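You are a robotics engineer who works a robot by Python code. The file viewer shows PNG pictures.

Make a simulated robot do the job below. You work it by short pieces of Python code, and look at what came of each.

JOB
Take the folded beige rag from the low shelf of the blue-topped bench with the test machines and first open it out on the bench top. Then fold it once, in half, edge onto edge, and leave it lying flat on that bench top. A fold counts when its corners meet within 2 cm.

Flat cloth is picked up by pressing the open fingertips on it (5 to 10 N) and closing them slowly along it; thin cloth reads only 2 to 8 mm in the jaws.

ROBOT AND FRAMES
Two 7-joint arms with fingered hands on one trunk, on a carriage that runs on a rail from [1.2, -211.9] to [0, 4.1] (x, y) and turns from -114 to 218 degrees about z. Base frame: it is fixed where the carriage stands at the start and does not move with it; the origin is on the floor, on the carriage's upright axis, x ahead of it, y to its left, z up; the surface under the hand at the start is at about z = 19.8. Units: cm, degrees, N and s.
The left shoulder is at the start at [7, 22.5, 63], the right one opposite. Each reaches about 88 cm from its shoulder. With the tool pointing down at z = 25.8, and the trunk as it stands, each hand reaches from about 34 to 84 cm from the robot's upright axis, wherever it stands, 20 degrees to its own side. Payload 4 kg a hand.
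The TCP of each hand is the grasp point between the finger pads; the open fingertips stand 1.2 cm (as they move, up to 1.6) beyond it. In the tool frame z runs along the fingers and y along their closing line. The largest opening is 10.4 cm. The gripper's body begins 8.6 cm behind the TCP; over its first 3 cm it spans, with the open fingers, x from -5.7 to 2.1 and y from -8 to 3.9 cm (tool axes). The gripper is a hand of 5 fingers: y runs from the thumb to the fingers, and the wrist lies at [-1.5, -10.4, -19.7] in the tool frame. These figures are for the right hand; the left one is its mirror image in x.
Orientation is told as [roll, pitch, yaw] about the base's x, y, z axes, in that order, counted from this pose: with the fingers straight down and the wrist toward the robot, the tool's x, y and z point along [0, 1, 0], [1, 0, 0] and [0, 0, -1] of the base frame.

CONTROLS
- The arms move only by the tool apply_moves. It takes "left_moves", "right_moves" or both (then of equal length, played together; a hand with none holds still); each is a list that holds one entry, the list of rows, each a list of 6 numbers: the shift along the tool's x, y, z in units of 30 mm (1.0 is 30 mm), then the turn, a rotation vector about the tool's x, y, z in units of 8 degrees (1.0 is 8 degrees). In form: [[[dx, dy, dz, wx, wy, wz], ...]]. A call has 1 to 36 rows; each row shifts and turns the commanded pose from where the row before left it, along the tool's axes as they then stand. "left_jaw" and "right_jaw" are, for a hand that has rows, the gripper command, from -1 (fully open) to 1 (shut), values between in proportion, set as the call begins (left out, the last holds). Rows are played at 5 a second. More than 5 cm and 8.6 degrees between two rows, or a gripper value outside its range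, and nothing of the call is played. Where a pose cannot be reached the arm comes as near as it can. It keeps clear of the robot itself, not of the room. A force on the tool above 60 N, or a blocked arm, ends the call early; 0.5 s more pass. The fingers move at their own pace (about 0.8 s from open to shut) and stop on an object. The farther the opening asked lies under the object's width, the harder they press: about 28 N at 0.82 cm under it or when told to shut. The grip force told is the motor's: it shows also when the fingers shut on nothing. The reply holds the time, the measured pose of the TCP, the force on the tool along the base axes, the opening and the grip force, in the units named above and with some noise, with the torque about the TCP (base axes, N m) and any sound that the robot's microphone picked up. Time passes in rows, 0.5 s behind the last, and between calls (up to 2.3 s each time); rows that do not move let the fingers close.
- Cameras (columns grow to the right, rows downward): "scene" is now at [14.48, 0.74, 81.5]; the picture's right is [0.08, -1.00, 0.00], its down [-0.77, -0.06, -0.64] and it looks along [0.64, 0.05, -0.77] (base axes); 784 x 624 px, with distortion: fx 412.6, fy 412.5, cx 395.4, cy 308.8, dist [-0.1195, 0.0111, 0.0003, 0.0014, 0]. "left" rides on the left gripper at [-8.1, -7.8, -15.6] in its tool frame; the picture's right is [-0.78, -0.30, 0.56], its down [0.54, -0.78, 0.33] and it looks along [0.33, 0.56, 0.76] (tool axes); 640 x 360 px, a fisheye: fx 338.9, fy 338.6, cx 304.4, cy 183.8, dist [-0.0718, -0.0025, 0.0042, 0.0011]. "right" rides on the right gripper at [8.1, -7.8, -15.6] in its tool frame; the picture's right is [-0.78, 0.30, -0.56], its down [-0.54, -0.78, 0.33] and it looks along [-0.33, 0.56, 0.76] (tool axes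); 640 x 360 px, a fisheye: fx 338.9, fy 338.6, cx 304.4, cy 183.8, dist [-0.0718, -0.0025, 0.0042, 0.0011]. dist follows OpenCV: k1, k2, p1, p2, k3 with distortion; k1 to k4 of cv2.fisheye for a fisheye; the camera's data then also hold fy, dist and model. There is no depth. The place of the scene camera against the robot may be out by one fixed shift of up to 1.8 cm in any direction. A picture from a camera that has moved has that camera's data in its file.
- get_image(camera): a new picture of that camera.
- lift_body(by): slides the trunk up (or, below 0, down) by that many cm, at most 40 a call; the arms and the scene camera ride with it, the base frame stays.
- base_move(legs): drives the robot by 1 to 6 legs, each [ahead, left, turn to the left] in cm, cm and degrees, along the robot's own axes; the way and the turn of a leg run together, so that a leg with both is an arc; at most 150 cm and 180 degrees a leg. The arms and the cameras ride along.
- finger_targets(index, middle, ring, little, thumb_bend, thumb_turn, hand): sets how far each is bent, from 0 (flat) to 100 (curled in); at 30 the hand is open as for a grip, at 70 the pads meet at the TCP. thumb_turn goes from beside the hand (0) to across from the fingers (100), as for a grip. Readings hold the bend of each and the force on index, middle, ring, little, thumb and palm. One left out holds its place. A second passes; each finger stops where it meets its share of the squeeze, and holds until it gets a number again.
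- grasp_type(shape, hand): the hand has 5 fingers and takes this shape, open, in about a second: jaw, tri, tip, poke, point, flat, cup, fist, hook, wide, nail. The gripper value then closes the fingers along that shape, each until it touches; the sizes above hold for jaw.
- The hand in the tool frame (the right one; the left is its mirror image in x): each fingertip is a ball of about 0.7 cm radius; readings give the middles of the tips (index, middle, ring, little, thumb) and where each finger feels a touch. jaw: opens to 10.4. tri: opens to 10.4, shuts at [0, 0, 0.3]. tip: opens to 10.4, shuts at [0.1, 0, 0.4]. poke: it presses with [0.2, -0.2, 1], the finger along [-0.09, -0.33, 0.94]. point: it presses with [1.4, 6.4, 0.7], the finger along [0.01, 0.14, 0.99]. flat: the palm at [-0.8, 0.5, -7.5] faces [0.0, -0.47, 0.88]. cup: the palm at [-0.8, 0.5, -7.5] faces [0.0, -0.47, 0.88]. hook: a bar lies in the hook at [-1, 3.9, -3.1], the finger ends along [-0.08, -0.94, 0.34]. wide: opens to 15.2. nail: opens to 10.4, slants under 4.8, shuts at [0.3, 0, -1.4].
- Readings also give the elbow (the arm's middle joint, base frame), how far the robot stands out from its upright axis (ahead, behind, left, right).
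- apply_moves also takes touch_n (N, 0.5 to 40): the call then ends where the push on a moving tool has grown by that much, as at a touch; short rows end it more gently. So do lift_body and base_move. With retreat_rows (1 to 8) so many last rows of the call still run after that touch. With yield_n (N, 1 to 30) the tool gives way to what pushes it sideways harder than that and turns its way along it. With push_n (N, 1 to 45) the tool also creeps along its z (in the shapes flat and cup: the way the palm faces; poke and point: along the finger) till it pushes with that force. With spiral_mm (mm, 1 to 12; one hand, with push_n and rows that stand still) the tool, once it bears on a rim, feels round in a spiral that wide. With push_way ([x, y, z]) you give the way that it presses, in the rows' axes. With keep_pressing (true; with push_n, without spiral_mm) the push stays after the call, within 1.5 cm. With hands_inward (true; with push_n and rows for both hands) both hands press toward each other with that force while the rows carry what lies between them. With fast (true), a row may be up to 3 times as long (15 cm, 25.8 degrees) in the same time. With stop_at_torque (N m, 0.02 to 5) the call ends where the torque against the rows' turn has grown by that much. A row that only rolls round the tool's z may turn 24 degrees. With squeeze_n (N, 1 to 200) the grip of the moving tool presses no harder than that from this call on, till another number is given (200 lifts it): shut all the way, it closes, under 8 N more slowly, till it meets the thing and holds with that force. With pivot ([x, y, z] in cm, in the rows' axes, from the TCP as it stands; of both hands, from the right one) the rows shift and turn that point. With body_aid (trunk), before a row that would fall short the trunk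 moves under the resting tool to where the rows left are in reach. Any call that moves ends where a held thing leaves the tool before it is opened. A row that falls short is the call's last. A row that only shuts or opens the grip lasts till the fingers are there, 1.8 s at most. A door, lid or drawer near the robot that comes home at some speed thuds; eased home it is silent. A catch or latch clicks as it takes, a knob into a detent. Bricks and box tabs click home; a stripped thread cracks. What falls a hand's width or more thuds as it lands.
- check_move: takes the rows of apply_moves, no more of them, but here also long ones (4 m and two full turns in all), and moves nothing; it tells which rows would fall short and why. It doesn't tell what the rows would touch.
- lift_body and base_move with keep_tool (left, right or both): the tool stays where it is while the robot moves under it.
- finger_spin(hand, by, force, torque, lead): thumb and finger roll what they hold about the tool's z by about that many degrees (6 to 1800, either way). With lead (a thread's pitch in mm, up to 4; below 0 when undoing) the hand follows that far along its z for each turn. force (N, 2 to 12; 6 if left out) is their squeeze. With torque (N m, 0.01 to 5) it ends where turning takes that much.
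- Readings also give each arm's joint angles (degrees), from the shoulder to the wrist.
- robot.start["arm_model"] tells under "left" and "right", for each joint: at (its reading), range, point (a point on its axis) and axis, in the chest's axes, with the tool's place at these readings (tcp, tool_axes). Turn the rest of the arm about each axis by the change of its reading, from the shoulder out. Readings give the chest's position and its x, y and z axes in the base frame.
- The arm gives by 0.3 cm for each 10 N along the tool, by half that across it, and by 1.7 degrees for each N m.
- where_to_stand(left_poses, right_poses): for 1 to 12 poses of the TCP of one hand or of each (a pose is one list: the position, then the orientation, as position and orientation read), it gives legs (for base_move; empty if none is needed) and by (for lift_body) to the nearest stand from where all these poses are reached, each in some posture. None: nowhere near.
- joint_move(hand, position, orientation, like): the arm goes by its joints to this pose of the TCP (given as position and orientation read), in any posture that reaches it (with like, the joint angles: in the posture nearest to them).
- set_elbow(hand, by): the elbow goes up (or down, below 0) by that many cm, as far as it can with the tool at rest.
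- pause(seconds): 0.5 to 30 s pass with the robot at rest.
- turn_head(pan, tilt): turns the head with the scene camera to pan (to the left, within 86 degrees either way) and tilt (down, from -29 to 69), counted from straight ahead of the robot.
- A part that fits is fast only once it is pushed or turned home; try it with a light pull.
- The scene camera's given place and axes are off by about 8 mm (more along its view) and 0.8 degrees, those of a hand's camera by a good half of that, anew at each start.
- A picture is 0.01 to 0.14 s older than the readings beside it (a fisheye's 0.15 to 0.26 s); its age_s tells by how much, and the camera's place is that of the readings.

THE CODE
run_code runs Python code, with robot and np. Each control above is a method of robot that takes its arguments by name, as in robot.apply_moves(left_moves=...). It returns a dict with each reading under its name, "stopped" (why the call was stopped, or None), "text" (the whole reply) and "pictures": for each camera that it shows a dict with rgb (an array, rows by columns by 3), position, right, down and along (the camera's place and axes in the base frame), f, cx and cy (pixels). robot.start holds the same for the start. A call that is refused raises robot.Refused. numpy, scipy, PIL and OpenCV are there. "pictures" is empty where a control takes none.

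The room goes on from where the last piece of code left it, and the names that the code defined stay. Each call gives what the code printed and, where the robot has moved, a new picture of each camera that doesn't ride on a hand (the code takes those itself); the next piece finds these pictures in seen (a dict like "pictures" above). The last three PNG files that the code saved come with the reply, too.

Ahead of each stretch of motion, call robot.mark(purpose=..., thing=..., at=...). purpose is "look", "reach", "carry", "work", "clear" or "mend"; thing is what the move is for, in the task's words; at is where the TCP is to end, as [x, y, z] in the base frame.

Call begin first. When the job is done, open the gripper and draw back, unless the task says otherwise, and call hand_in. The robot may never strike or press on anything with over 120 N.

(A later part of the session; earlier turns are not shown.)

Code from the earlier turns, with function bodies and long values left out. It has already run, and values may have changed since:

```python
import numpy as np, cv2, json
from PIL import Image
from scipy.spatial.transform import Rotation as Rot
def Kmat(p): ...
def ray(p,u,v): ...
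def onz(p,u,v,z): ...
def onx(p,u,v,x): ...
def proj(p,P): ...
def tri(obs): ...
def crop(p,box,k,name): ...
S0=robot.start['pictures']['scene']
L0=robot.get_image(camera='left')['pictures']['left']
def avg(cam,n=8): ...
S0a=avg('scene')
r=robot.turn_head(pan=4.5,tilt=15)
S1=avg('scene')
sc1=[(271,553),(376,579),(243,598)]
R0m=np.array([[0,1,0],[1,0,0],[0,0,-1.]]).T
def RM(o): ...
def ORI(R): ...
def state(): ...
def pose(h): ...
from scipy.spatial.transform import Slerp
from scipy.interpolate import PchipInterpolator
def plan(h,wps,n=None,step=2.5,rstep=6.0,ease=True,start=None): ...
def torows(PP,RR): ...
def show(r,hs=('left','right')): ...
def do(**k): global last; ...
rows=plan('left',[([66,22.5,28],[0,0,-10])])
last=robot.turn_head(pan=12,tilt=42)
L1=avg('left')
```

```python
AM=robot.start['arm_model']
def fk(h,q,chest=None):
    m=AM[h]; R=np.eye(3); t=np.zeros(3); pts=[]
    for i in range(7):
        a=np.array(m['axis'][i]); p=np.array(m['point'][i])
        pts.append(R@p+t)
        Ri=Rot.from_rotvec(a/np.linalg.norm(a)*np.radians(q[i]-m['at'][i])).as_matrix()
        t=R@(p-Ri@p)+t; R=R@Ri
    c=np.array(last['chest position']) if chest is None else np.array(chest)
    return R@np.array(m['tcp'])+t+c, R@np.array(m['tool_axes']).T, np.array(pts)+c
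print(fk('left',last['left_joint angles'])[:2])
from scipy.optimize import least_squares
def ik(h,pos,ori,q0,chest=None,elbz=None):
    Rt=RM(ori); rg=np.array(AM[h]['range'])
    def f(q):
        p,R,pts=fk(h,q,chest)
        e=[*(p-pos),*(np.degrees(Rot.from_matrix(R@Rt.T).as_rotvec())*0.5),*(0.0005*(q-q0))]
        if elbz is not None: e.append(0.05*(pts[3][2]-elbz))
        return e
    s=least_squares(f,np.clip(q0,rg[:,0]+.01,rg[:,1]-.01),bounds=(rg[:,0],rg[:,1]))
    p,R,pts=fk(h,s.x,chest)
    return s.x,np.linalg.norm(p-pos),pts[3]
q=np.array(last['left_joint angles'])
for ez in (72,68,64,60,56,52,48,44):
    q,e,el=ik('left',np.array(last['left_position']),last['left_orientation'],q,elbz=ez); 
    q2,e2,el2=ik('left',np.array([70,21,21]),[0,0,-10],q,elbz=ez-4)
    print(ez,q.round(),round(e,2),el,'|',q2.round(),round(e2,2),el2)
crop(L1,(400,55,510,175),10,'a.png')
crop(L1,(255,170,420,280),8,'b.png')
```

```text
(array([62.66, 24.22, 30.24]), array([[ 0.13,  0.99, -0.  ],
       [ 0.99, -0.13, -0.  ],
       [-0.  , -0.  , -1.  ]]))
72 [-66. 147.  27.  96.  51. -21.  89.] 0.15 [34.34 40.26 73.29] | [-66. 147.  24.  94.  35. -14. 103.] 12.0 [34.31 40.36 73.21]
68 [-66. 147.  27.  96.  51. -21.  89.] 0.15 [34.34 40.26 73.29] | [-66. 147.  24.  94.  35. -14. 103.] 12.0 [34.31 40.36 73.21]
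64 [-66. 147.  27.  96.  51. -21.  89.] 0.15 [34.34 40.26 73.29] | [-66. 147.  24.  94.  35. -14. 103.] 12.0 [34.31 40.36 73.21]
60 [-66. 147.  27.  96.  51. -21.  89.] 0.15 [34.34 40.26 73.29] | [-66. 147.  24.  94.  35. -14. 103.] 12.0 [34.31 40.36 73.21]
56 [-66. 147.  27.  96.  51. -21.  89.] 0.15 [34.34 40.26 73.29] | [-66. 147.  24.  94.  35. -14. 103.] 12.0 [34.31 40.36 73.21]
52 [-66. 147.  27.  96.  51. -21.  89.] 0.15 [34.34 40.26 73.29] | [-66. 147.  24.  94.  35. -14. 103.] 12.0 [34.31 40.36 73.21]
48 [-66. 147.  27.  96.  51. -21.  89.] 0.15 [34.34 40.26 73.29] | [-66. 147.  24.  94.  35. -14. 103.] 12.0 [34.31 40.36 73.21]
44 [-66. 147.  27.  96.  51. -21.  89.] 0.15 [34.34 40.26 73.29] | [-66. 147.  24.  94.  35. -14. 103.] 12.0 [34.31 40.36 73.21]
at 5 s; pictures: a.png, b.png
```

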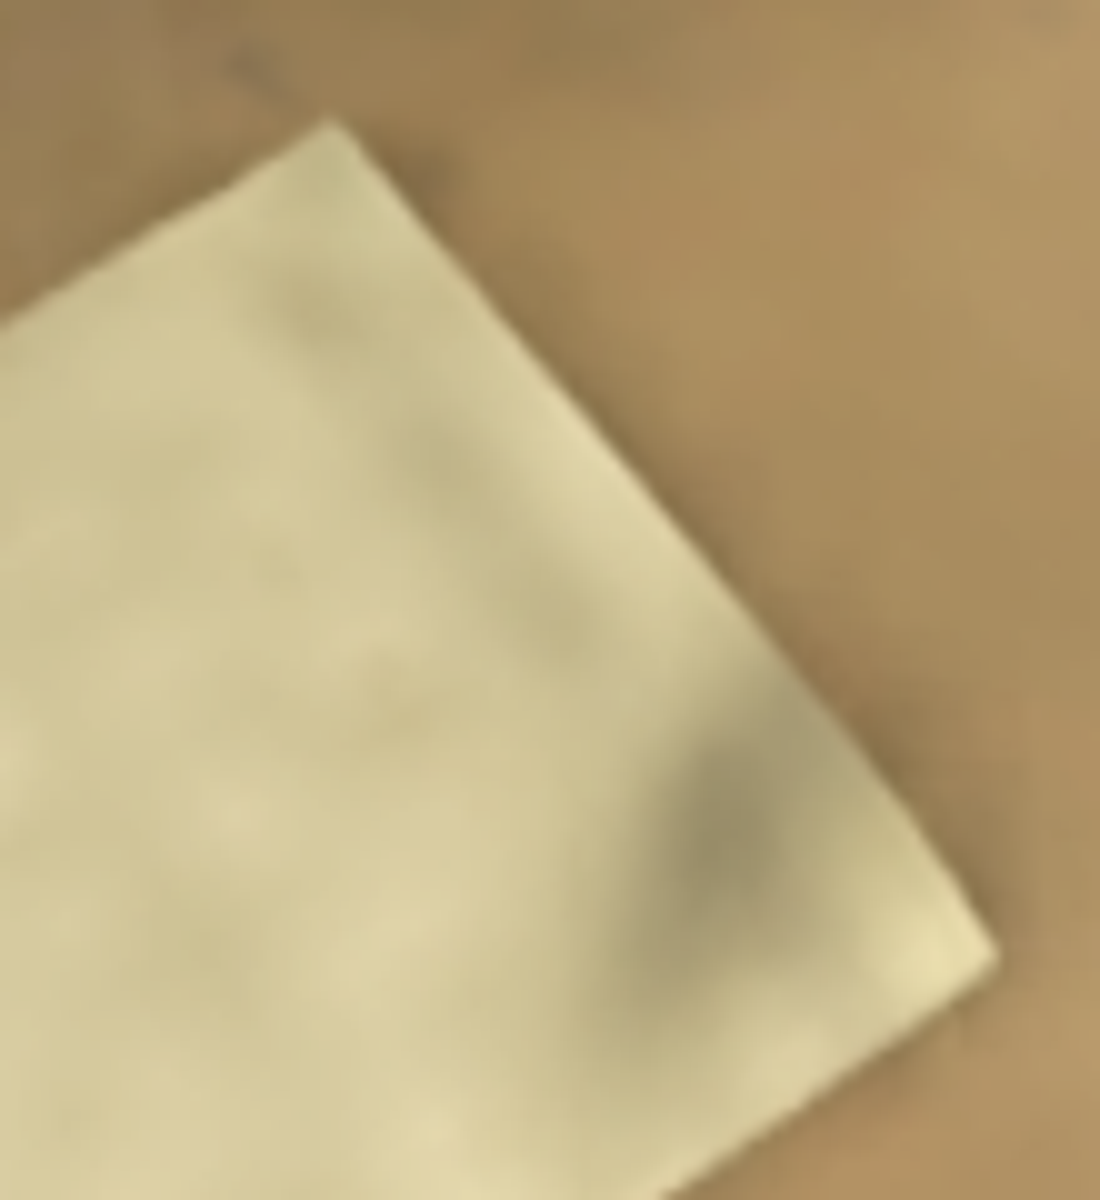

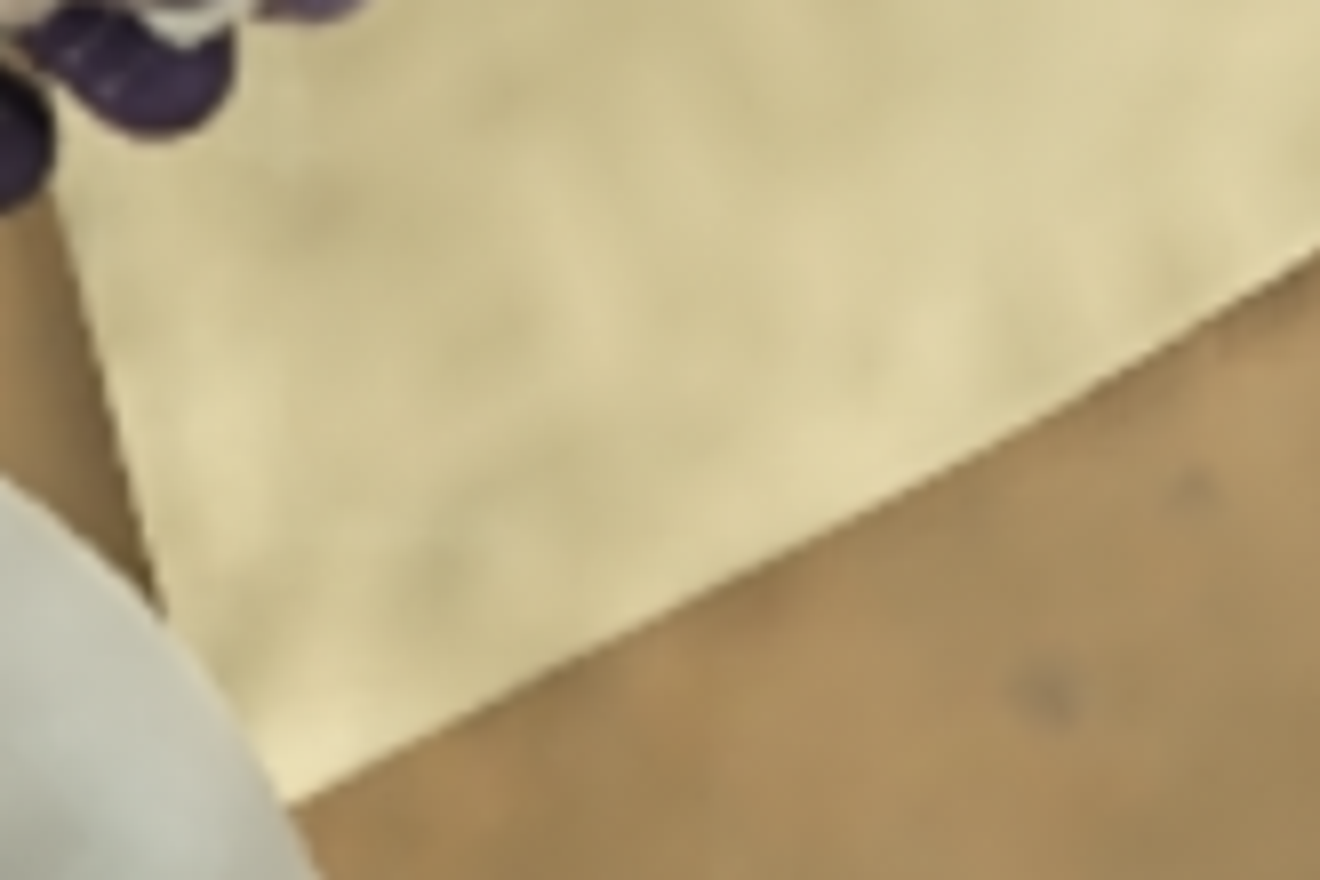

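```python
S2=seen['scene']
print(tri([(L0,455,38.2),(L1,433.2,66.8)]),tri([(L0,495,94),(L1,500,150.8)]),tri([(L0,335.5,170),(L1,290.5,270.8)]))
for z in (19.8,20.2):
    print(z,onz(L1,433.2,66.8,z),onz(L1,500,150.8,z),onz(L1,290.5,270.8,z),onz(L1,300,151.5,z),onz(L1,262,197,z),onz(L0,318.7,105.8,z))
# stool
print('stool foot',onz(S0,228,527,0),onz(S2,243,581,0))
for z in (40,45,50): print(z,onz(S0,42,420,z),onz(S2,83,455,z),onz(S2,0,375,z))
print('fuses',onz(S0,546,307,19.8),onz(S0,642,315,19.8))
def chestT(x=None,y=None,z=None,yaw=None):
    c=np.array(last['chest position'],float); ax=np.array(last['chest axes'])
    if y is not None: c[1]=y
    if z is not None: c[2]=z
    yw=last['robot x, y, heading'][2] if yaw is None else yaw
    return c,Rot.from_euler('z',yw,degrees=True).as_matrix()
def fk(h,q,T=None):
    m=AM[h]; R=np.eye(3); t=np.zeros(3); pts=[]
    for i in range(7):
        a=np.array(m['axis'][i]); p=np.array(m['point'][i])
        pts.append(R@p+t)
        Ri=Rot.from_rotvec(a/np.linalg.norm(a)*np.radians(q[i]-m['at'][i])).as_matrix()
        t=R@(p-Ri@p)+t; R=R@Ri
    c,Rc=chestT() if T is None else T
    return Rc@(R@np.array(m['tcp'])+t)+c, Rc@R@np.array(m['tool_axes']).T, np.array(pts)@Rc.T+c
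def ik(h,pos,ori,q0,T=None,elbz=None,marg=0.0):
    Rt=RM(ori); rg=np.array(AM[h]['range']); q0=np.array(q0,float); pos=np.array(pos,float)
    def f(q):
        p,R,pts=fk(h,q,T)
        e=[*(p-pos),*(np.degrees(Rot.from_matrix(R@Rt.T).as_rotvec())*0.5),*(0.0005*(q-q0))]
        if elbz is not None: e.append(0.05*(pts[3][2]-elbz))
        if marg: e+=list(0.02*np.maximum(0,marg-np.minimum(q-rg[:,0],rg[:,1]-q)))
        return e
    s=least_squares(f,np.clip(q0,rg[:,0]+.01,rg[:,1]-.01),bounds=(rg[:,0],rg[:,1]))
    p,R,pts=fk(h,s.x,T)
    return s.x,np.linalg.norm(p-pos),pts[3]
q=np.array(last['left_joint angles'])
for yaw in (0,-5,-10,-15):
  for y in (0,4):
    for hy in (-10,15):
        q2,e2,el2=ik('left',[75,28.5,21],[0,0,hy],q,chestT(y=y,z=51,yaw=yaw),marg=10)
        print(yaw,y,hy,q2.round(),round(e2,2),el2)
```

```text
(array([73.97,  8.34, 20.48]), [0.1, 0.1]) (array([62.87, 10.22, 21.15]), [0.03, 0.03]) (array([67.77, 32.11, 19.18]), [0.29, 0.29])
19.8 [74.57  8.19 19.8 ] [63.37  9.87 19.8 ] [67.18 31.53 19.8 ] [77.71 24.6  19.8 ] [76.49 30.97 19.8 ] [78.86 30.24 19.8 ]
20.2 [74.25  8.33 20.2 ] [63.23  9.99 20.2 ] [66.97 31.31 20.2 ] [77.34 24.48 20.2 ] [76.14 30.76 20.2 ] [78.45 30.14 20.2 ]
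stool foot [27.16 33.02  0.  ] [27.41 33.08  0.  ]
40 [28.73 43.73 40.  ] [28.53 43.43 40.  ] [35.27 67.04 40.  ]
45 [27.02 38.55 45.  ] [26.99 38.64 45.  ] [32.94 59.52 45.  ]
50 [25.3  33.37 50.  ] [25.45 33.85 50.  ] [30.62 51.99 50.  ]
fuses [ 68.63 -24.99  19.8 ] [ 68.09 -44.72  19.8 ]
0 0 -10 [-66. 147.  28.  76. 105. -14.  30.] 5.16 [34.35 40.22 61.2 ]
0 0 15 [-66. 147.  32.  80.  74. -29.  79.] 5.73 [34.38 40.13 61.29]
0 4 -10 [-66. 147.  32.  80.  90. -17.  45.] 6.12 [34.38 44.13 61.29]
0 4 15 [-66. 147.  36.  84.  70. -32.  84.] 6.91 [34.4  44.04 61.37]
-5 0 -10 [-66. 147.  21.  73. 122. -13.  17.] 2.19 [37.67 37.28 61.06]
-5 0 15 [-66. 147.  26.  77.  79. -28.  79.] 2.69 [37.71 37.14 61.16]
-5 4 -10 [-66. 147.  26.  77. 100. -15.  39.] 2.96 [37.71 41.15 61.15]
-5 4 15 [-66. 147.  31.  81.  73. -32.  84.] 3.76 [37.74 41.03 61.25]
-10 0 -10 [-66. 144.  17.  71. 133. -12.   7.] 0.02 [40.06 35.76 60.54]
-10 0 15 [-66. 146.  20.  75.  84. -26.  78.] 0.02 [40.63 34.3  60.94]
-10 4 -10 [-66. 147.  18.  73. 117. -12.  27.] 0.11 [40.76 37.95 61.  ]
-10 4 15 [-66. 147.  24.  78.  77. -30.  84.] 0.83 [40.8  37.78 61.12]
-15 0 -10 [-61. 138.  11.  76. 130. -10.  10.] 0.01 [40.95 35.71 61.6 ]
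-15 0 15 [-62. 139.  16.  79.  77. -26.  83.] 0.01 [41.42 34.81 61.64]
-15 4 -10 [-62. 139.  16.  78. 104. -12.  37.] 0.01 [41.51 38.78 61.44]
-15 4 15 [-64. 141.  21.  81.  74. -31.  87.] 0.01 [42.15 37.66 61.2 ]
at 5 s; pictures: none, as the robot has not moved
```

```python
for yaw in (-18,-22):
  for P in ([62.5,24.3,30.3],[75,28.5,21],[72,28,45],[60,28,45]):
    q2,e2,el2=ik('left',P,[0,0,-9],q,chestT(z=51.5,yaw=yaw),marg=10); print(yaw,P,q2.round(),round(e2,2),el2)
robot.mark(purpose='reach',thing='rag',at=[74.5,28.6,24.5])
last=robot.lift_body(by=-11.5,keep_tool='left'); show(last)
if not last['stopped']:
    last=robot.base_move(legs=[[0,0,-20]],keep_tool='left'); print(last['text'])
```

```text
-18 [62.5, 24.3, 30.3] [-25. 137. -10. 113.  64. -15.  80.] 0.0 [32.58 37.75 72.99]
-18 [75, 28.5, 21] [-58. 134.   7.  78. 122.  -8.  19.] 0.0 [41.6  35.52 62.38]
-18 [72, 28, 45] [-39. 114.  43.  85.  94. -59.  24.] 0.0 [33.15 45.05 62.3 ]
-18 [60, 28, 45] [  8. 121.  -6. 112. 100. -48.  34.] 0.0 [22.52 47.28 68.72]
-22 [62.5, 24.3, 30.3] [-19. 137. -19. 116.  58. -13.  87.] 0.0 [33.06 36.48 73.92]
-22 [75, 28.5, 21] [-56. 119.  16.  81.  92. -18.  36.] 0.0 [40.22 39.73 59.49]
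-22 [72, 28, 45] [-33. 106.  42.  88.  89. -64.  24.] 0.0 [33.7  45.51 59.77]
-22 [60, 28, 45] [ 16. 128. -20. 114. 105. -42.  30.] 0.0 [21.82 45.03 71.42]
t 7.0 stopped None
left pos [62.65, 24.24, 30.49] ori [-0.1, 0.1, -7.6] F [0.9, 0.3, 0.6] w 10.38 gf 0.1 ff [0.0, 0.0, 0.0, 0.0, 0.0, 0.0] 
   elbow [30.32, 40.59, 68.82] q [-49.6, 146.5, 25.8, 99.4, 82.8, -24.0, 61.1]
right pos [49.81, -14.88, 35.94] ori [0.0, 0.0, 0.0] F [-0.8, 0.1, -0.2] w 10.34 gf 0.2 ff [0.0, 0.0, 0.0, 0.0, 0.0, 0.0] 
   elbow [31.03, -46.19, 46.43] q [75.6, 46.6, -65.2, 126.7, 54.1, -96.7, 70.2]
t: 10.3
left_position: [62.74, 24.15, 30.43]
left_orientation: [0.1, -0.2, -7.8]
left_wrist_force: [-0.1, -0.4, -0.3]
left_moment: [0.0, 0.03, 0.02]
left_grip_width: 10.38
left_gripper_force: 0.0
left_shape: jaw
left_bend: [30.0, 30.0, 30.0, 30.0, 30.0, 97.0]
left_finger forces: [0.1, 0.0, 0.0, 0.0, 0.0, 0.1]
left_fingertips: [[-0.59, 5.75, 0.21], [0.98, 5.89, 0.42], [2.82, 6.03, -0.11], [4.27, 5.69, -1.89], [0.02, -5.82, 0.19]]
left_joint angles: [-17.9, 119.0, -4.3, 114.6, 68.2, -33.0, 64.4]
left_elbow: [31.07, 44.38, 66.52]
right_position: [41.67, -31.26, 36.07]
right_orientation: [0.1, 0.0, -20.1]
right_wrist_force: [-0.7, -0.3, 0.0]
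right_moment: [0.03, -0.02, -0.02]
right_grip_width: 10.34
right_gripper_force: 0.1
right_shape: jaw
right_bend: [30.0, 30.0, 30.0, 30.0, 30.0, 97.0]
right_finger forces: [0.0, 0.1, 0.1, 0.1, 0.0, 0.0]
right_fingertips: [[0.6, 5.85, 0.36], [-1.07, 6.02, 0.41], [-2.76, 5.89, -0.11], [-4.34, 5.64, -1.89], [-0.02, -5.85, 0.19]]
right_joint angles: [75.7, 46.6, -65.2, 126.7, 54.2, -96.7, 70.1]
right_elbow: [13.25, -53.75, 46.42]
trunk travel left (down, up): [-1.0, 93.0]
robot x, y, heading: [-0.07, -0.41, -20.4]
stands out: [93.5, 22.8, 60.0, 223.6]
chest position: [0.09, -0.03, 51.45]
chest axes: [[0.939, -0.344, 0.0], [0.344, 0.939, 0.0], [0.0, 0.0, 1.0]]
head pan, tilt: [11.9, 42.1]
at 10 s; pictures: scene
```

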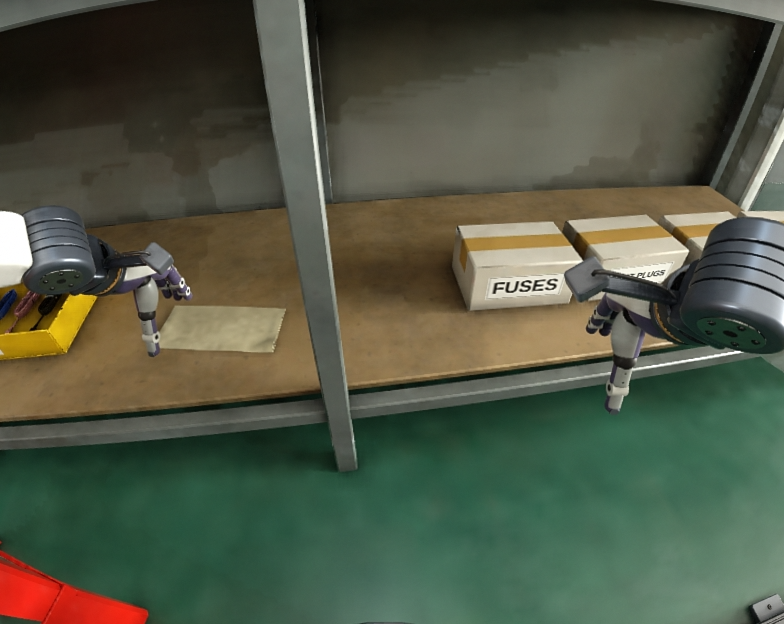

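```python
def chestT(x=None,y=None,z=None,yaw=None):
    c=np.array(last['chest position'],float); ax=np.array(last['chest axes'])
    if y is not None: c[1]=y
    if z is not None: c[2]=z
    yw=np.degrees(np.arctan2(ax[1][0],ax[0][0])) if yaw is None else yaw
    return c,Rot.from_euler('z',yw,degrees=True).as_matrix()
print(fk('left',last['left_joint angles'])[0],last['left_position'])
def G(w): return float(np.clip(1-2*w/10.4,-1,1))
def safe(**k):
    ck={h+'_moves':[k[h]] for h in ('left','right') if h in k}
    t=robot.check_move(**ck)['text']
    if 'short' in t and 'would fall short' in t:
        print('NOT MOVED:',t); return False
    do(**k); return True
rows=plan('left',[([70,27,27.5],[0,0,-9]),([74.6,28.6,23.8],[0,0,-9])],step=2.2)
print(robot.check_move(left_moves=[rows])['text'])
if safe(left=rows,left_jaw=G(4.0)):
    show(last,['left']); print(last['left_fingertips'])
    L2=avg('left'); Image.fromarray(L2['rgb']).resize((1920,1080),Image.BICUBIC).save('a.png')
```

```text
[32.39 58.84 30.36] [62.74, 24.15, 30.43]
every row is in reach
left fingertips at the last pose, as now bent (base frame): [[80.2, 27.1, 23.5], [80.6, 28.7, 23.4], [80.9, 30.4, 23.8], [80.9, 31.9, 25.7], [68.8, 29.5, 23.6]]
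t 12.3 stopped None
left pos [74.43, 28.58, 23.82] ori [0.2, 0.3, -8.8] F [0.7, 0.0, 0.0] w 3.7 gf 0.1 ff [0.1, 0.0, 0.1, 0.0, 0.0, 0.1] 
   elbow [38.72, 40.17, 61.03] q [-52.4, 122.4, 15.1, 82.4, 96.3, -19.9, 33.0]
[[-0.63, 2.69, 0.45], [1.08, 2.71, 0.44], [2.69, 2.84, -0.02], [4.16, 2.93, -1.1], [-0.03, -2.8, 0.29]]
at 12 s; pictures: scene, a.png
```

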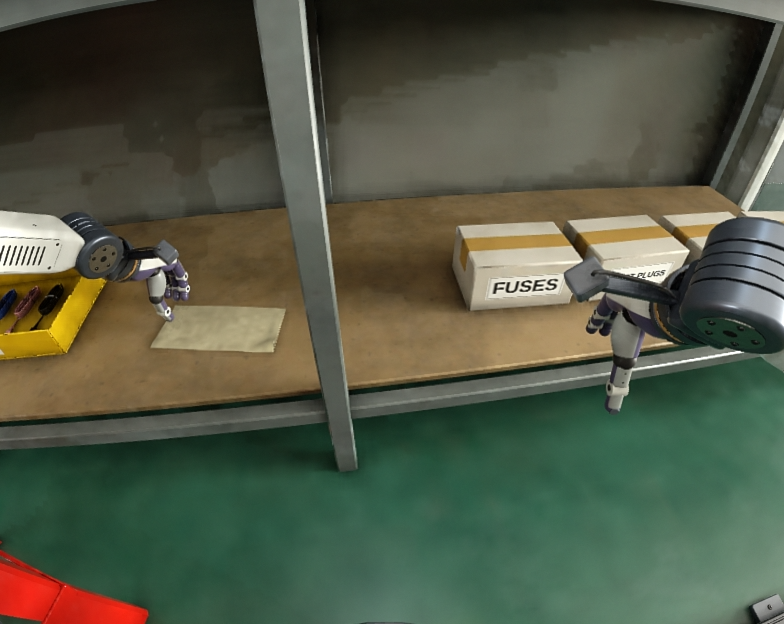

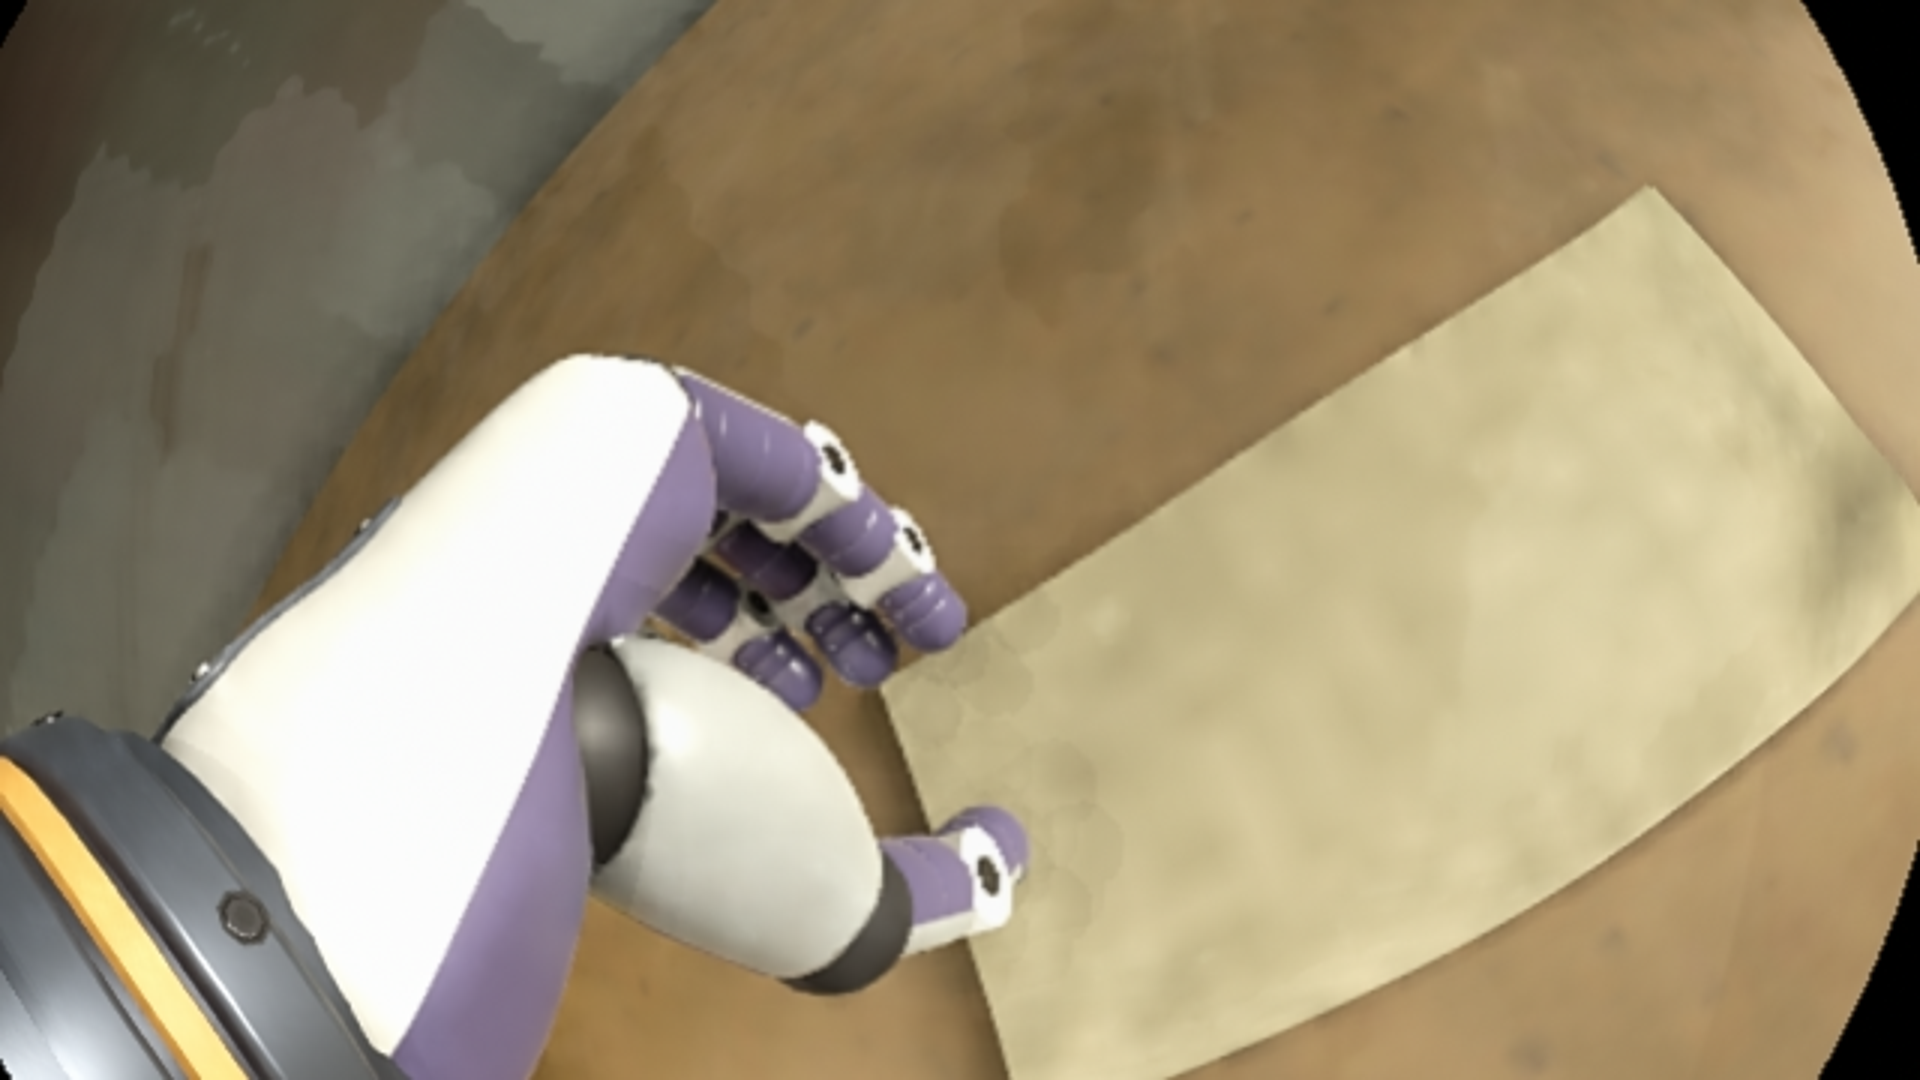

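```python
def chestT(x=None,y=None,z=None,yaw=None):
    c=np.array(last['chest position'],float); ax=np.array(last['chest axes'])
    if y is not None: c[1]=y
    if z is not None: c[2]=z
    yw=np.degrees(np.arctan2(ax[0][1],ax[0][0])) if yaw is None else yaw
    return c,Rot.from_euler('z',yw,degrees=True).as_matrix()
print(fk('left',last['left_joint angles'])[0],last['left_position'])
def tips(h):
    p,R=pose(h); return np.array(last[h+'_fingertips'])@R.T+p
from PIL import ImageDraw
def draw(p,pts,name,box=None,k=3,col='red'):
    box=box or (0,0,p['rgb'].shape[1],p['rgb'].shape[0])
    im=Image.fromarray(p['rgb']).crop(box); im=im.resize((im.width*k,im.height*k),Image.BICUBIC); d=ImageDraw.Draw(im)
    if len(pts):
      for u,v in proj(p,pts):
        x=(u+.5-box[0])*k;y=(v+.5-box[1])*k; d.ellipse([x-4,y-4,x+4,y+4],outline=col,width=2)
    im.save(name)
T=tips('left'); print(T)
T2=T.copy(); T2[:,2]=20.1
draw(L2,np.vstack([T,T2]),'a.png',(230,160,400,350),6)
for z in (19.8,20.2): print(z,onz(L2,293,228,z),onz(L2,550,61,z),onz(L2,336,359,z))
print(tri([(L2,293,228),(L0,318.7,105.8)]),tri([(L2,550,61),(L0,455,38.2),(L1,433.2,66.8)]))
crop(L2,(510,45,600,125),12,'b.png')
```

```text
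[74.5  28.51 23.74] [74.43, 28.58, 23.82]
[[76.99 27.55 23.35]
 [77.27 29.23 23.37]
 [77.65 30.8  23.83]
 [77.97 32.24 24.92]
 [71.66 28.98 23.54]]
19.8 [78.4  30.39 19.8 ] [74.26  7.73 19.8 ] [68.41 32.16 19.8 ]
20.2 [78.14 30.21 20.2 ] [74.08  8.02 20.2 ] [68.35 31.94 20.2 ]
(array([77.72, 29.95, 20.87]), [0.04, 0.04]) (array([73.84,  8.39, 20.66]), [0.04, 0.1, 0.11])
at 12 s; pictures: a.png, b.png
```

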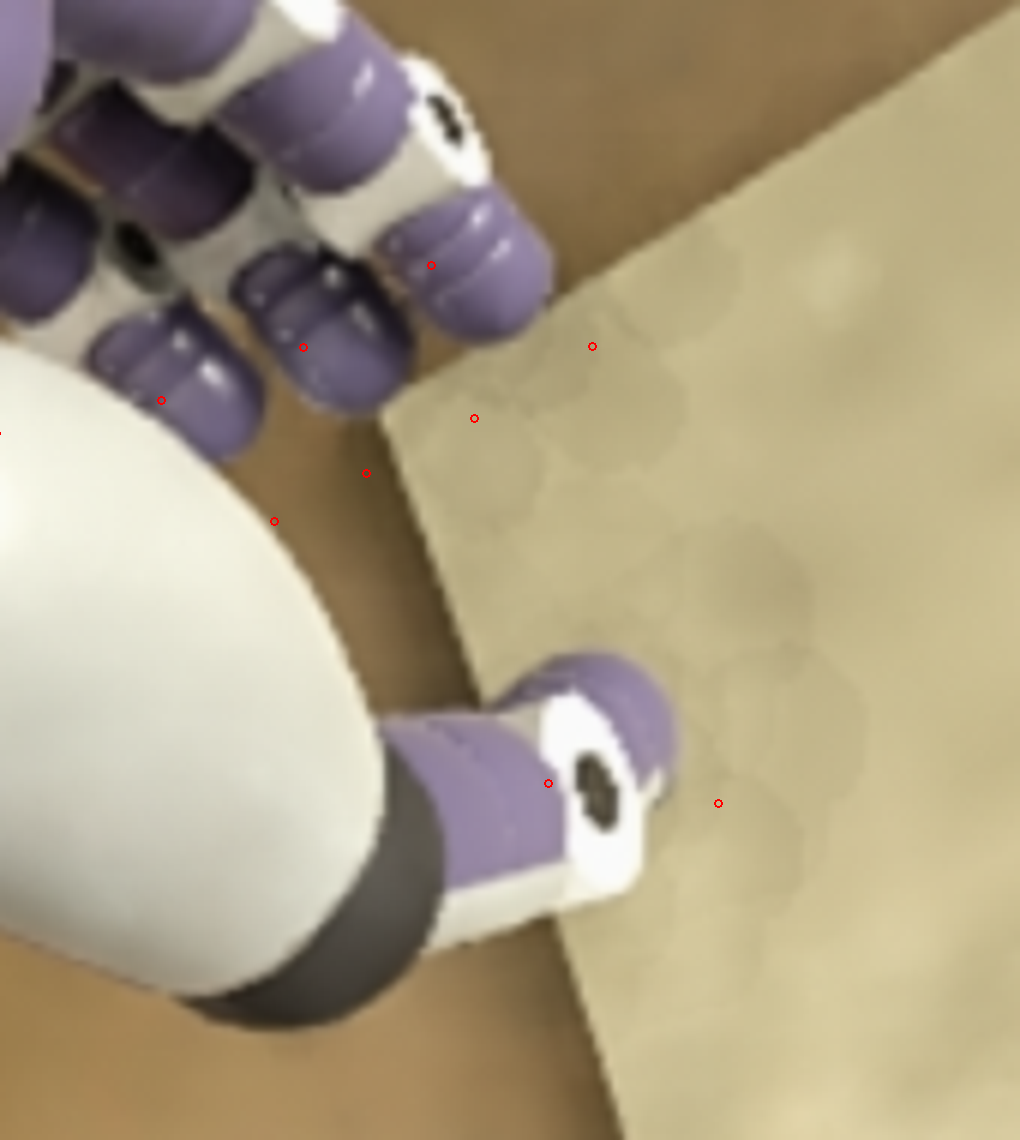

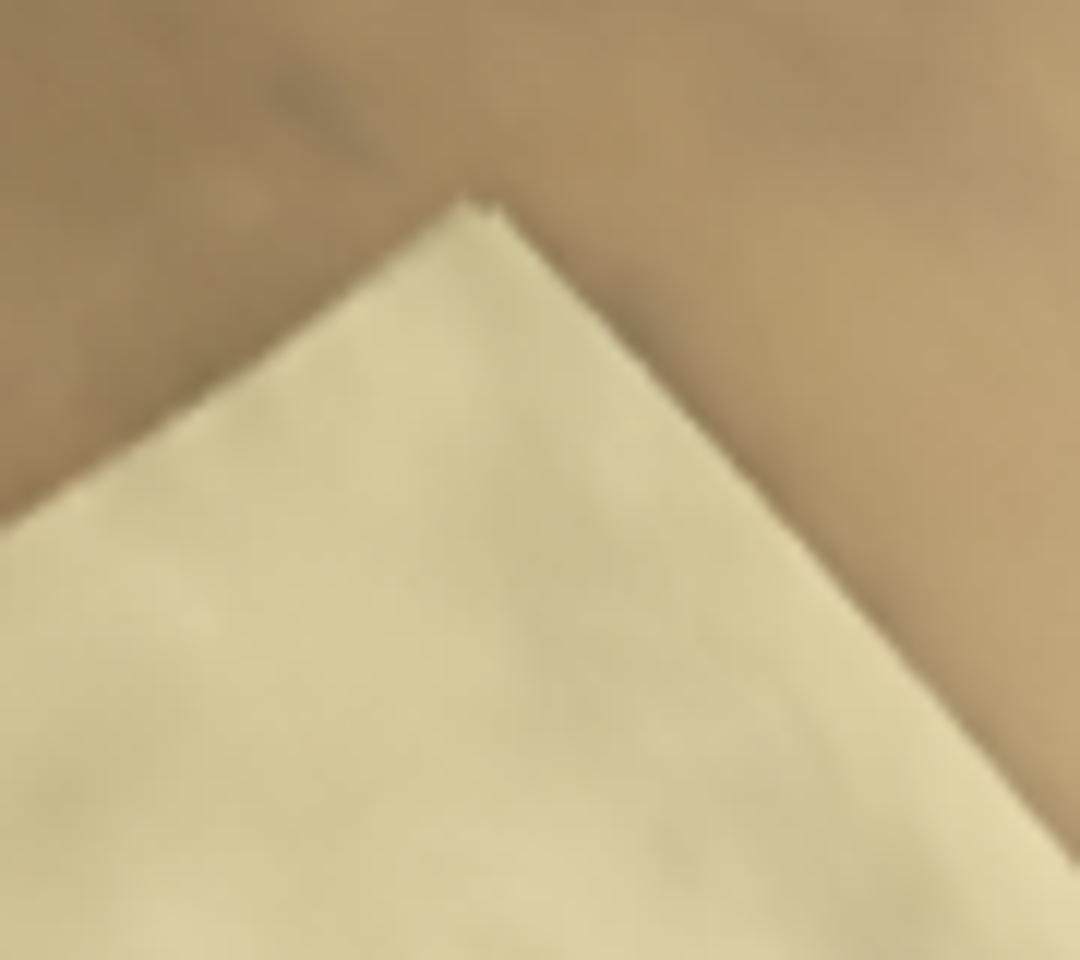

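```python
robot.mark(purpose='reach',thing='rag',at=[74.4,28.6,21.2])
rows=plan('left',[([74.4,28.6,22.2],[0,-1.6,-9]),([74.4,28.6,20.4],None)],step=0.45,ease=False)
do(left=rows,touch_n=3); show(last,['left'])
Z=[0.]*6
do(left=[Z]*4,push_n=6); print(last['text'])
L3=avg('left',3); crop(L3,(200,130,480,360),5,'a.png')
```

```text
t 14.1 stopped stopped in row 6 (left hand): the force on the tool changed by as much as was asked; the commanded pose now lies on the row's line, as far along as the tool got
left pos [74.56, 28.43, 21.94] ori [0.0, -1.9, -9.4] F [0.7, -0.4, 1.4] w 3.74 gf 0.1 ff [0.0, 0.0, 0.0, 0.0, 0.0, 0.0] 
   elbow [39.43, 38.98, 61.15] q [-54.6, 124.2, 12.1, 82.5, 90.4, -13.3, 40.6]
t: 15.2
left_position: [74.62, 28.5, 21.93]
left_orientation: [0.1, -1.9, -9.5]
left_wrist_force: [-0.2, 1.7, 6.6]
left_mean force: [-0.58, 0.33, 3.67]
left_moment: [0.05, 0.13, 0.01]
left_grip_width: 4.0
left_gripper_force: 0.0
left_shape: jaw
left_bend: [55.0, 55.0, 54.0, 54.0, 54.0, 100.0]
left_finger forces: [0.1, 0.0, 0.0, 0.0, 0.1, 0.0]
left_fingertips: [[-0.63, 2.69, 0.45], [1.08, 2.71, 0.44], [2.69, 2.84, -0.02], [4.16, 2.93, -1.1], [-0.03, -2.8, 0.29]]
left_joint angles: [-54.9, 124.4, 12.1, 82.4, 90.1, -13.2, 41.0]
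left_elbow: [39.95, 39.3, 61.27]
right_position: [41.66, -31.25, 36.08]
right_orientation: [0.1, 0.0, -20.1]
right_wrist_force: [-0.3, 0.5, -0.1]
right_mean force: [-0.02, -0.08, 0.11]
right_moment: [0.02, -0.02, 0.03]
right_grip_width: 10.34
right_gripper_force: 0.1
right_shape: jaw
right_bend: [30.0, 30.0, 30.0, 30.0, 30.0, 97.0]
right_finger forces: [0.1, 0.0, 0.0, 0.0, 0.0, 0.1]
right_fingertips: [[0.6, 5.85, 0.36], [-1.07, 6.02, 0.41], [-2.76, 5.89, -0.11], [-4.34, 5.64, -1.89], [-0.02, -5.85, 0.19]]
right_joint angles: [75.6, 46.6, -65.2, 126.7, 54.1, -96.7, 70.2]
right_elbow: [13.37, -53.78, 46.2]
left joints allow a turn about the tool's z of: [0.0, 0.0]
trunk travel left (down, up): [-1.0, 93.0]
robot x, y, heading: [-0.07, -0.41, -20.4]
stands out: [93.5, 22.8, 58.8, 223.6]
chest position: [0.04, -0.07, 51.5]
chest axes: [[0.9391, -0.3436, 0.0007], [0.3436, 0.9391, 0.0007], [-0.0009, -0.0004, 1.0]]
head pan, tilt: [11.9, 42.1]
at 15 s; pictures: scene, a.png
```

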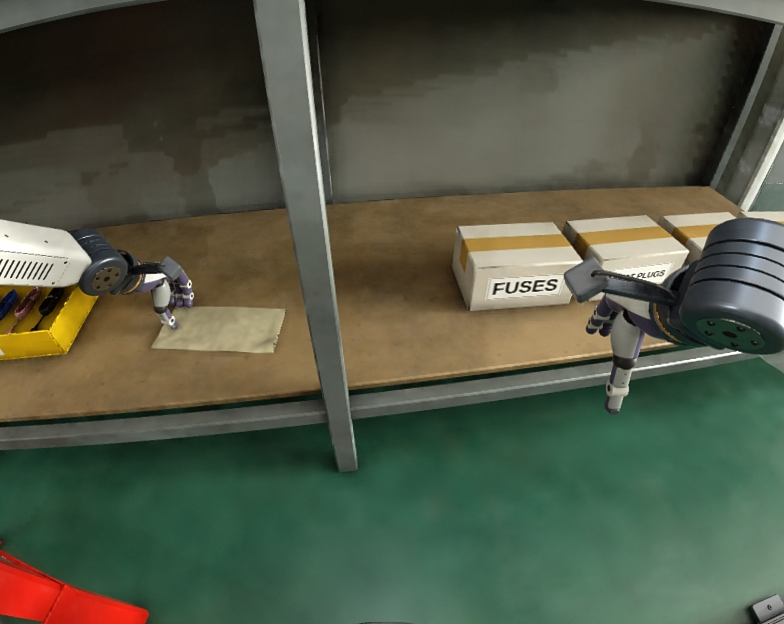

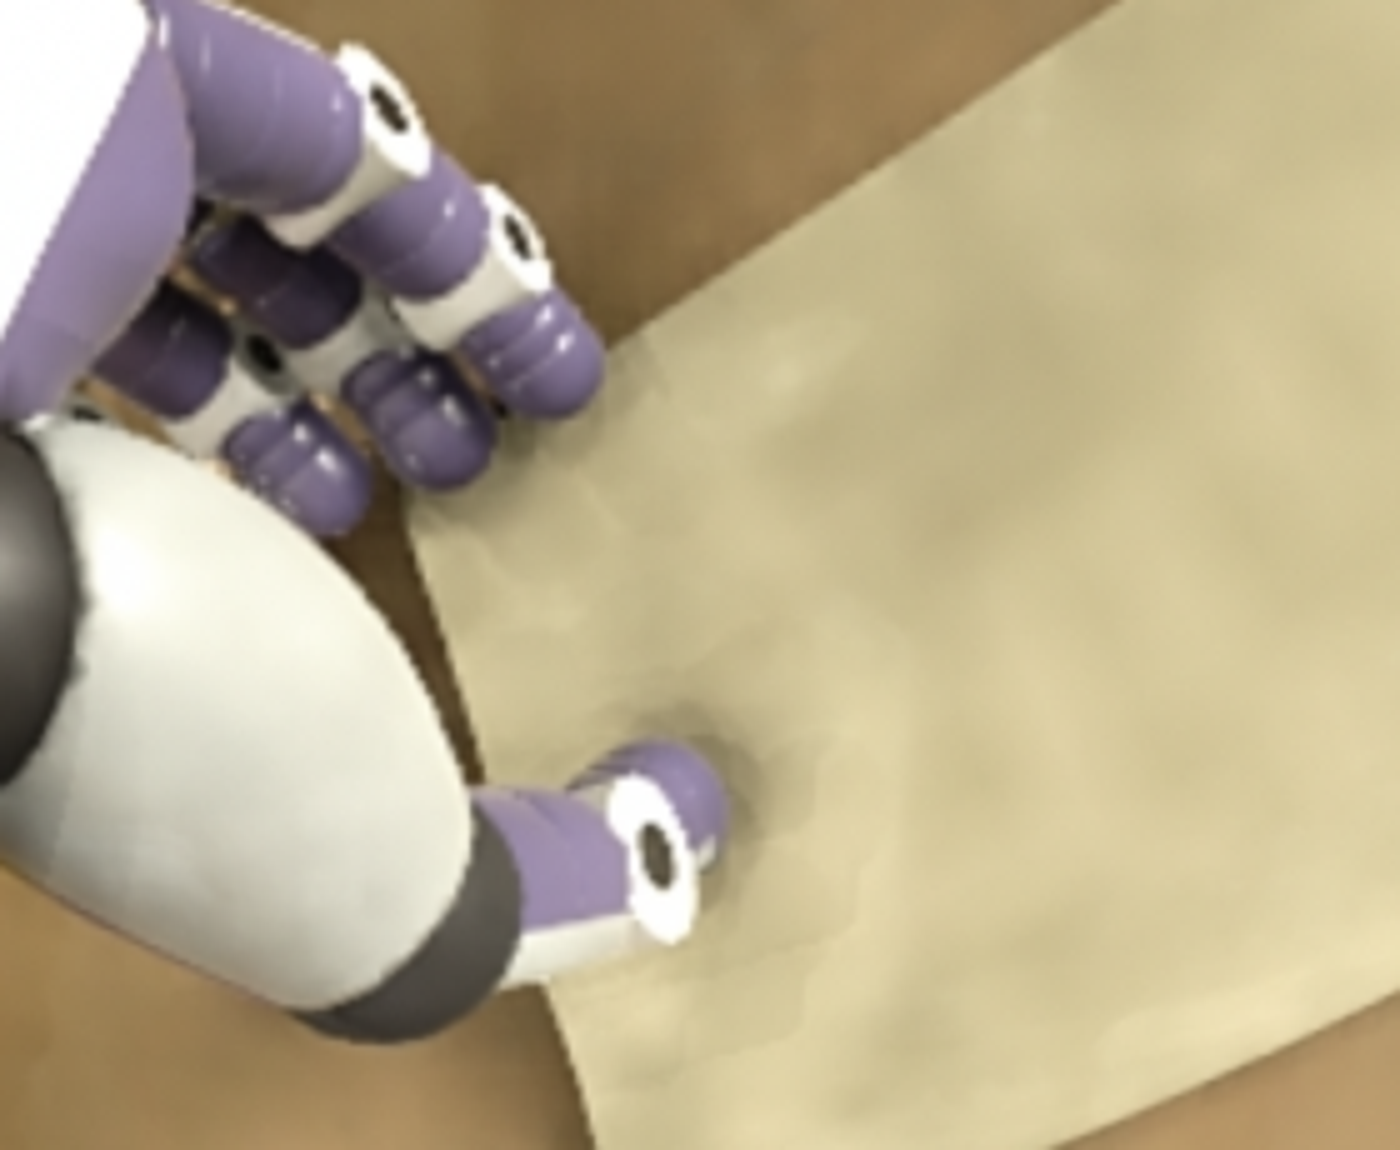

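```python
robot.mark(purpose='reach',thing='rag',at=[73.5,28.5,21.8])
rows=plan('left',[([74.4,28.5,22.8],[0,-1,-9]),([73.5,28.55,22.8],[0,0.3,-9]),([73.5,28.55,22.0],None)],n=5,ease=False)
do(left=rows); show(last,['left'])
do(left=[Z]*6,push_n=6); show(last,['left']); print(last['left_mean force'],last['left_moment'],tips('left'))
L3=avg('left',3); crop(L3,(200,130,480,360),5,'a.png')
```

```text
t 16.6 stopped None
left pos [73.51, 28.63, 21.83] ori [-0.3, 0.0, -8.8] F [0.6, 0.5, 3.7] w 3.93 gf 0.0 ff [0.1, 0.0, 0.1, 0.1, 0.1, 0.0] 
   elbow [39.52, 39.43, 61.35] q [-53.5, 123.4, 12.0, 83.7, 92.5, -15.5, 38.7]
t 17.9 stopped None
left pos [73.53, 28.63, 21.78] ori [-0.3, -0.1, -8.9] F [-0.2, -0.9, 5.3] w 4.07 gf 0.1 ff [0.0, 0.0, 0.0, 0.0, 0.0, 0.0] 
   elbow [39.52, 39.43, 61.35] q [-53.6, 123.4, 11.9, 83.7, 92.0, -15.2, 39.2]
[-1.0, 0.55, 5.52] [0.0, -0.08, 0.01] [[76.09 27.59 21.34]
 [76.4  29.3  21.4 ]
 [76.75 30.85 21.79]
 [77.07 32.29 22.86]
 [70.76 29.03 21.49]]
at 18 s; pictures: scene, a.png
```

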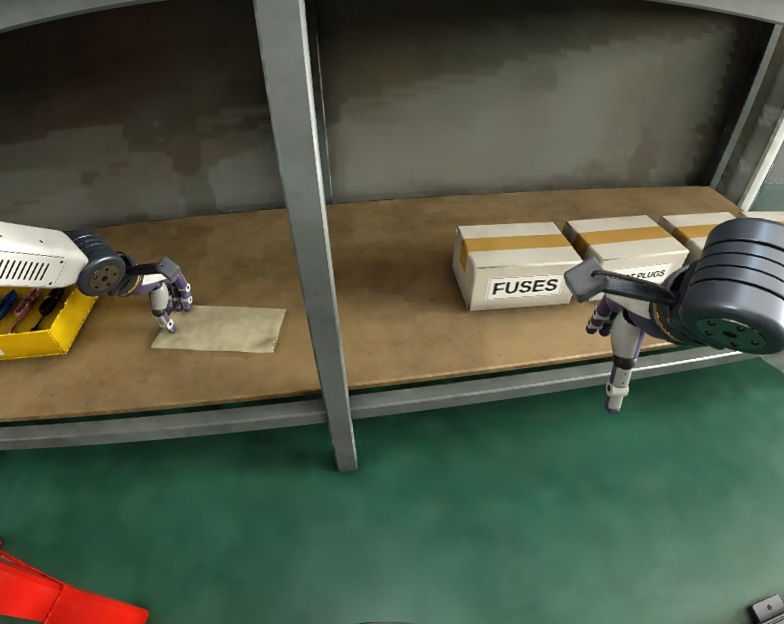

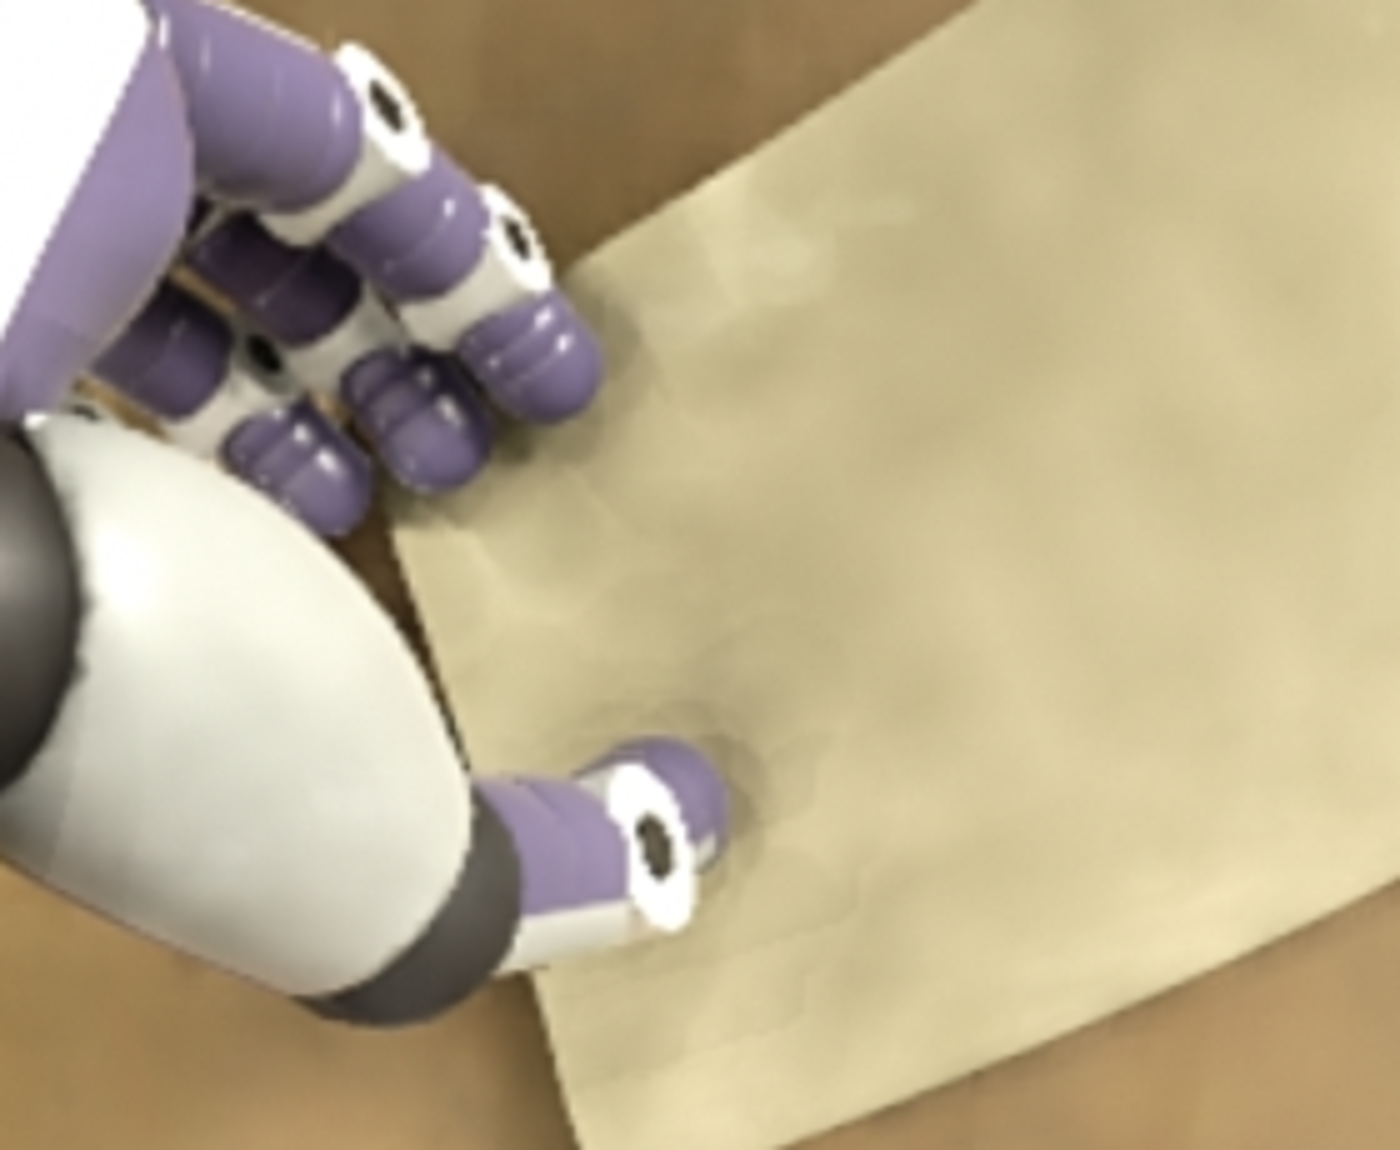

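```python
do(left=[Z]*12,left_jaw=1,squeeze_n=7,push_n=6); print(last['text'][:900])
L4=avg('left',3); crop(L4,(200,130,480,360),5,'a.png')
```

```text
t: 20.8
left_position: [73.49, 28.59, 21.86]
left_orientation: [-0.3, -0.1, -8.9]
left_wrist_force: [-0.1, -0.2, 5.8]
left_mean force: [0.44, -0.26, 6.16]
left_moment: [0.02, 0.0, 0.01]
left_grip_width: 0.0
left_gripper_force: 7.0
left_shape: jaw
left_bend: [69.0, 71.0, 72.0, 72.0, 70.0, 100.0]
left_finger forces: [0.0, 0.1, 0.0, 0.1, 0.1, 0.0]
left_fingertips: [[-0.73, 0.48, 0.41], [1.11, 0.44, 0.46], [2.71, -0.07, 0.08], [4.21, 0.18, -1.24], [0.01, -1.0, 0.4]]
left_joint angles: [-53.5, 123.3, 12.1, 83.7, 92.5, -15.6, 38.6]
left_elbow: [39.46, 39.71, 61.23]
right_position: [41.66, -31.25, 36.08]
right_orientation: [0.1, 0.0, -20.1]
right_wrist_force: [0.6, -0.1, 1.0]
right_mean force: [-0.14, -0.03, -0.04]
right_moment: [-0.03, 0.0, 0.0]
right_grip_width: 10.34
right_gripper_force: 0.0
right_shape: jaw
right_bend: [30.0, 30.0, 30.0, 30.0, 30.0, 97.0]
right_finger forces: [0.0, 0.0, 0.0
at 21 s; pictures: scene, a.png
```

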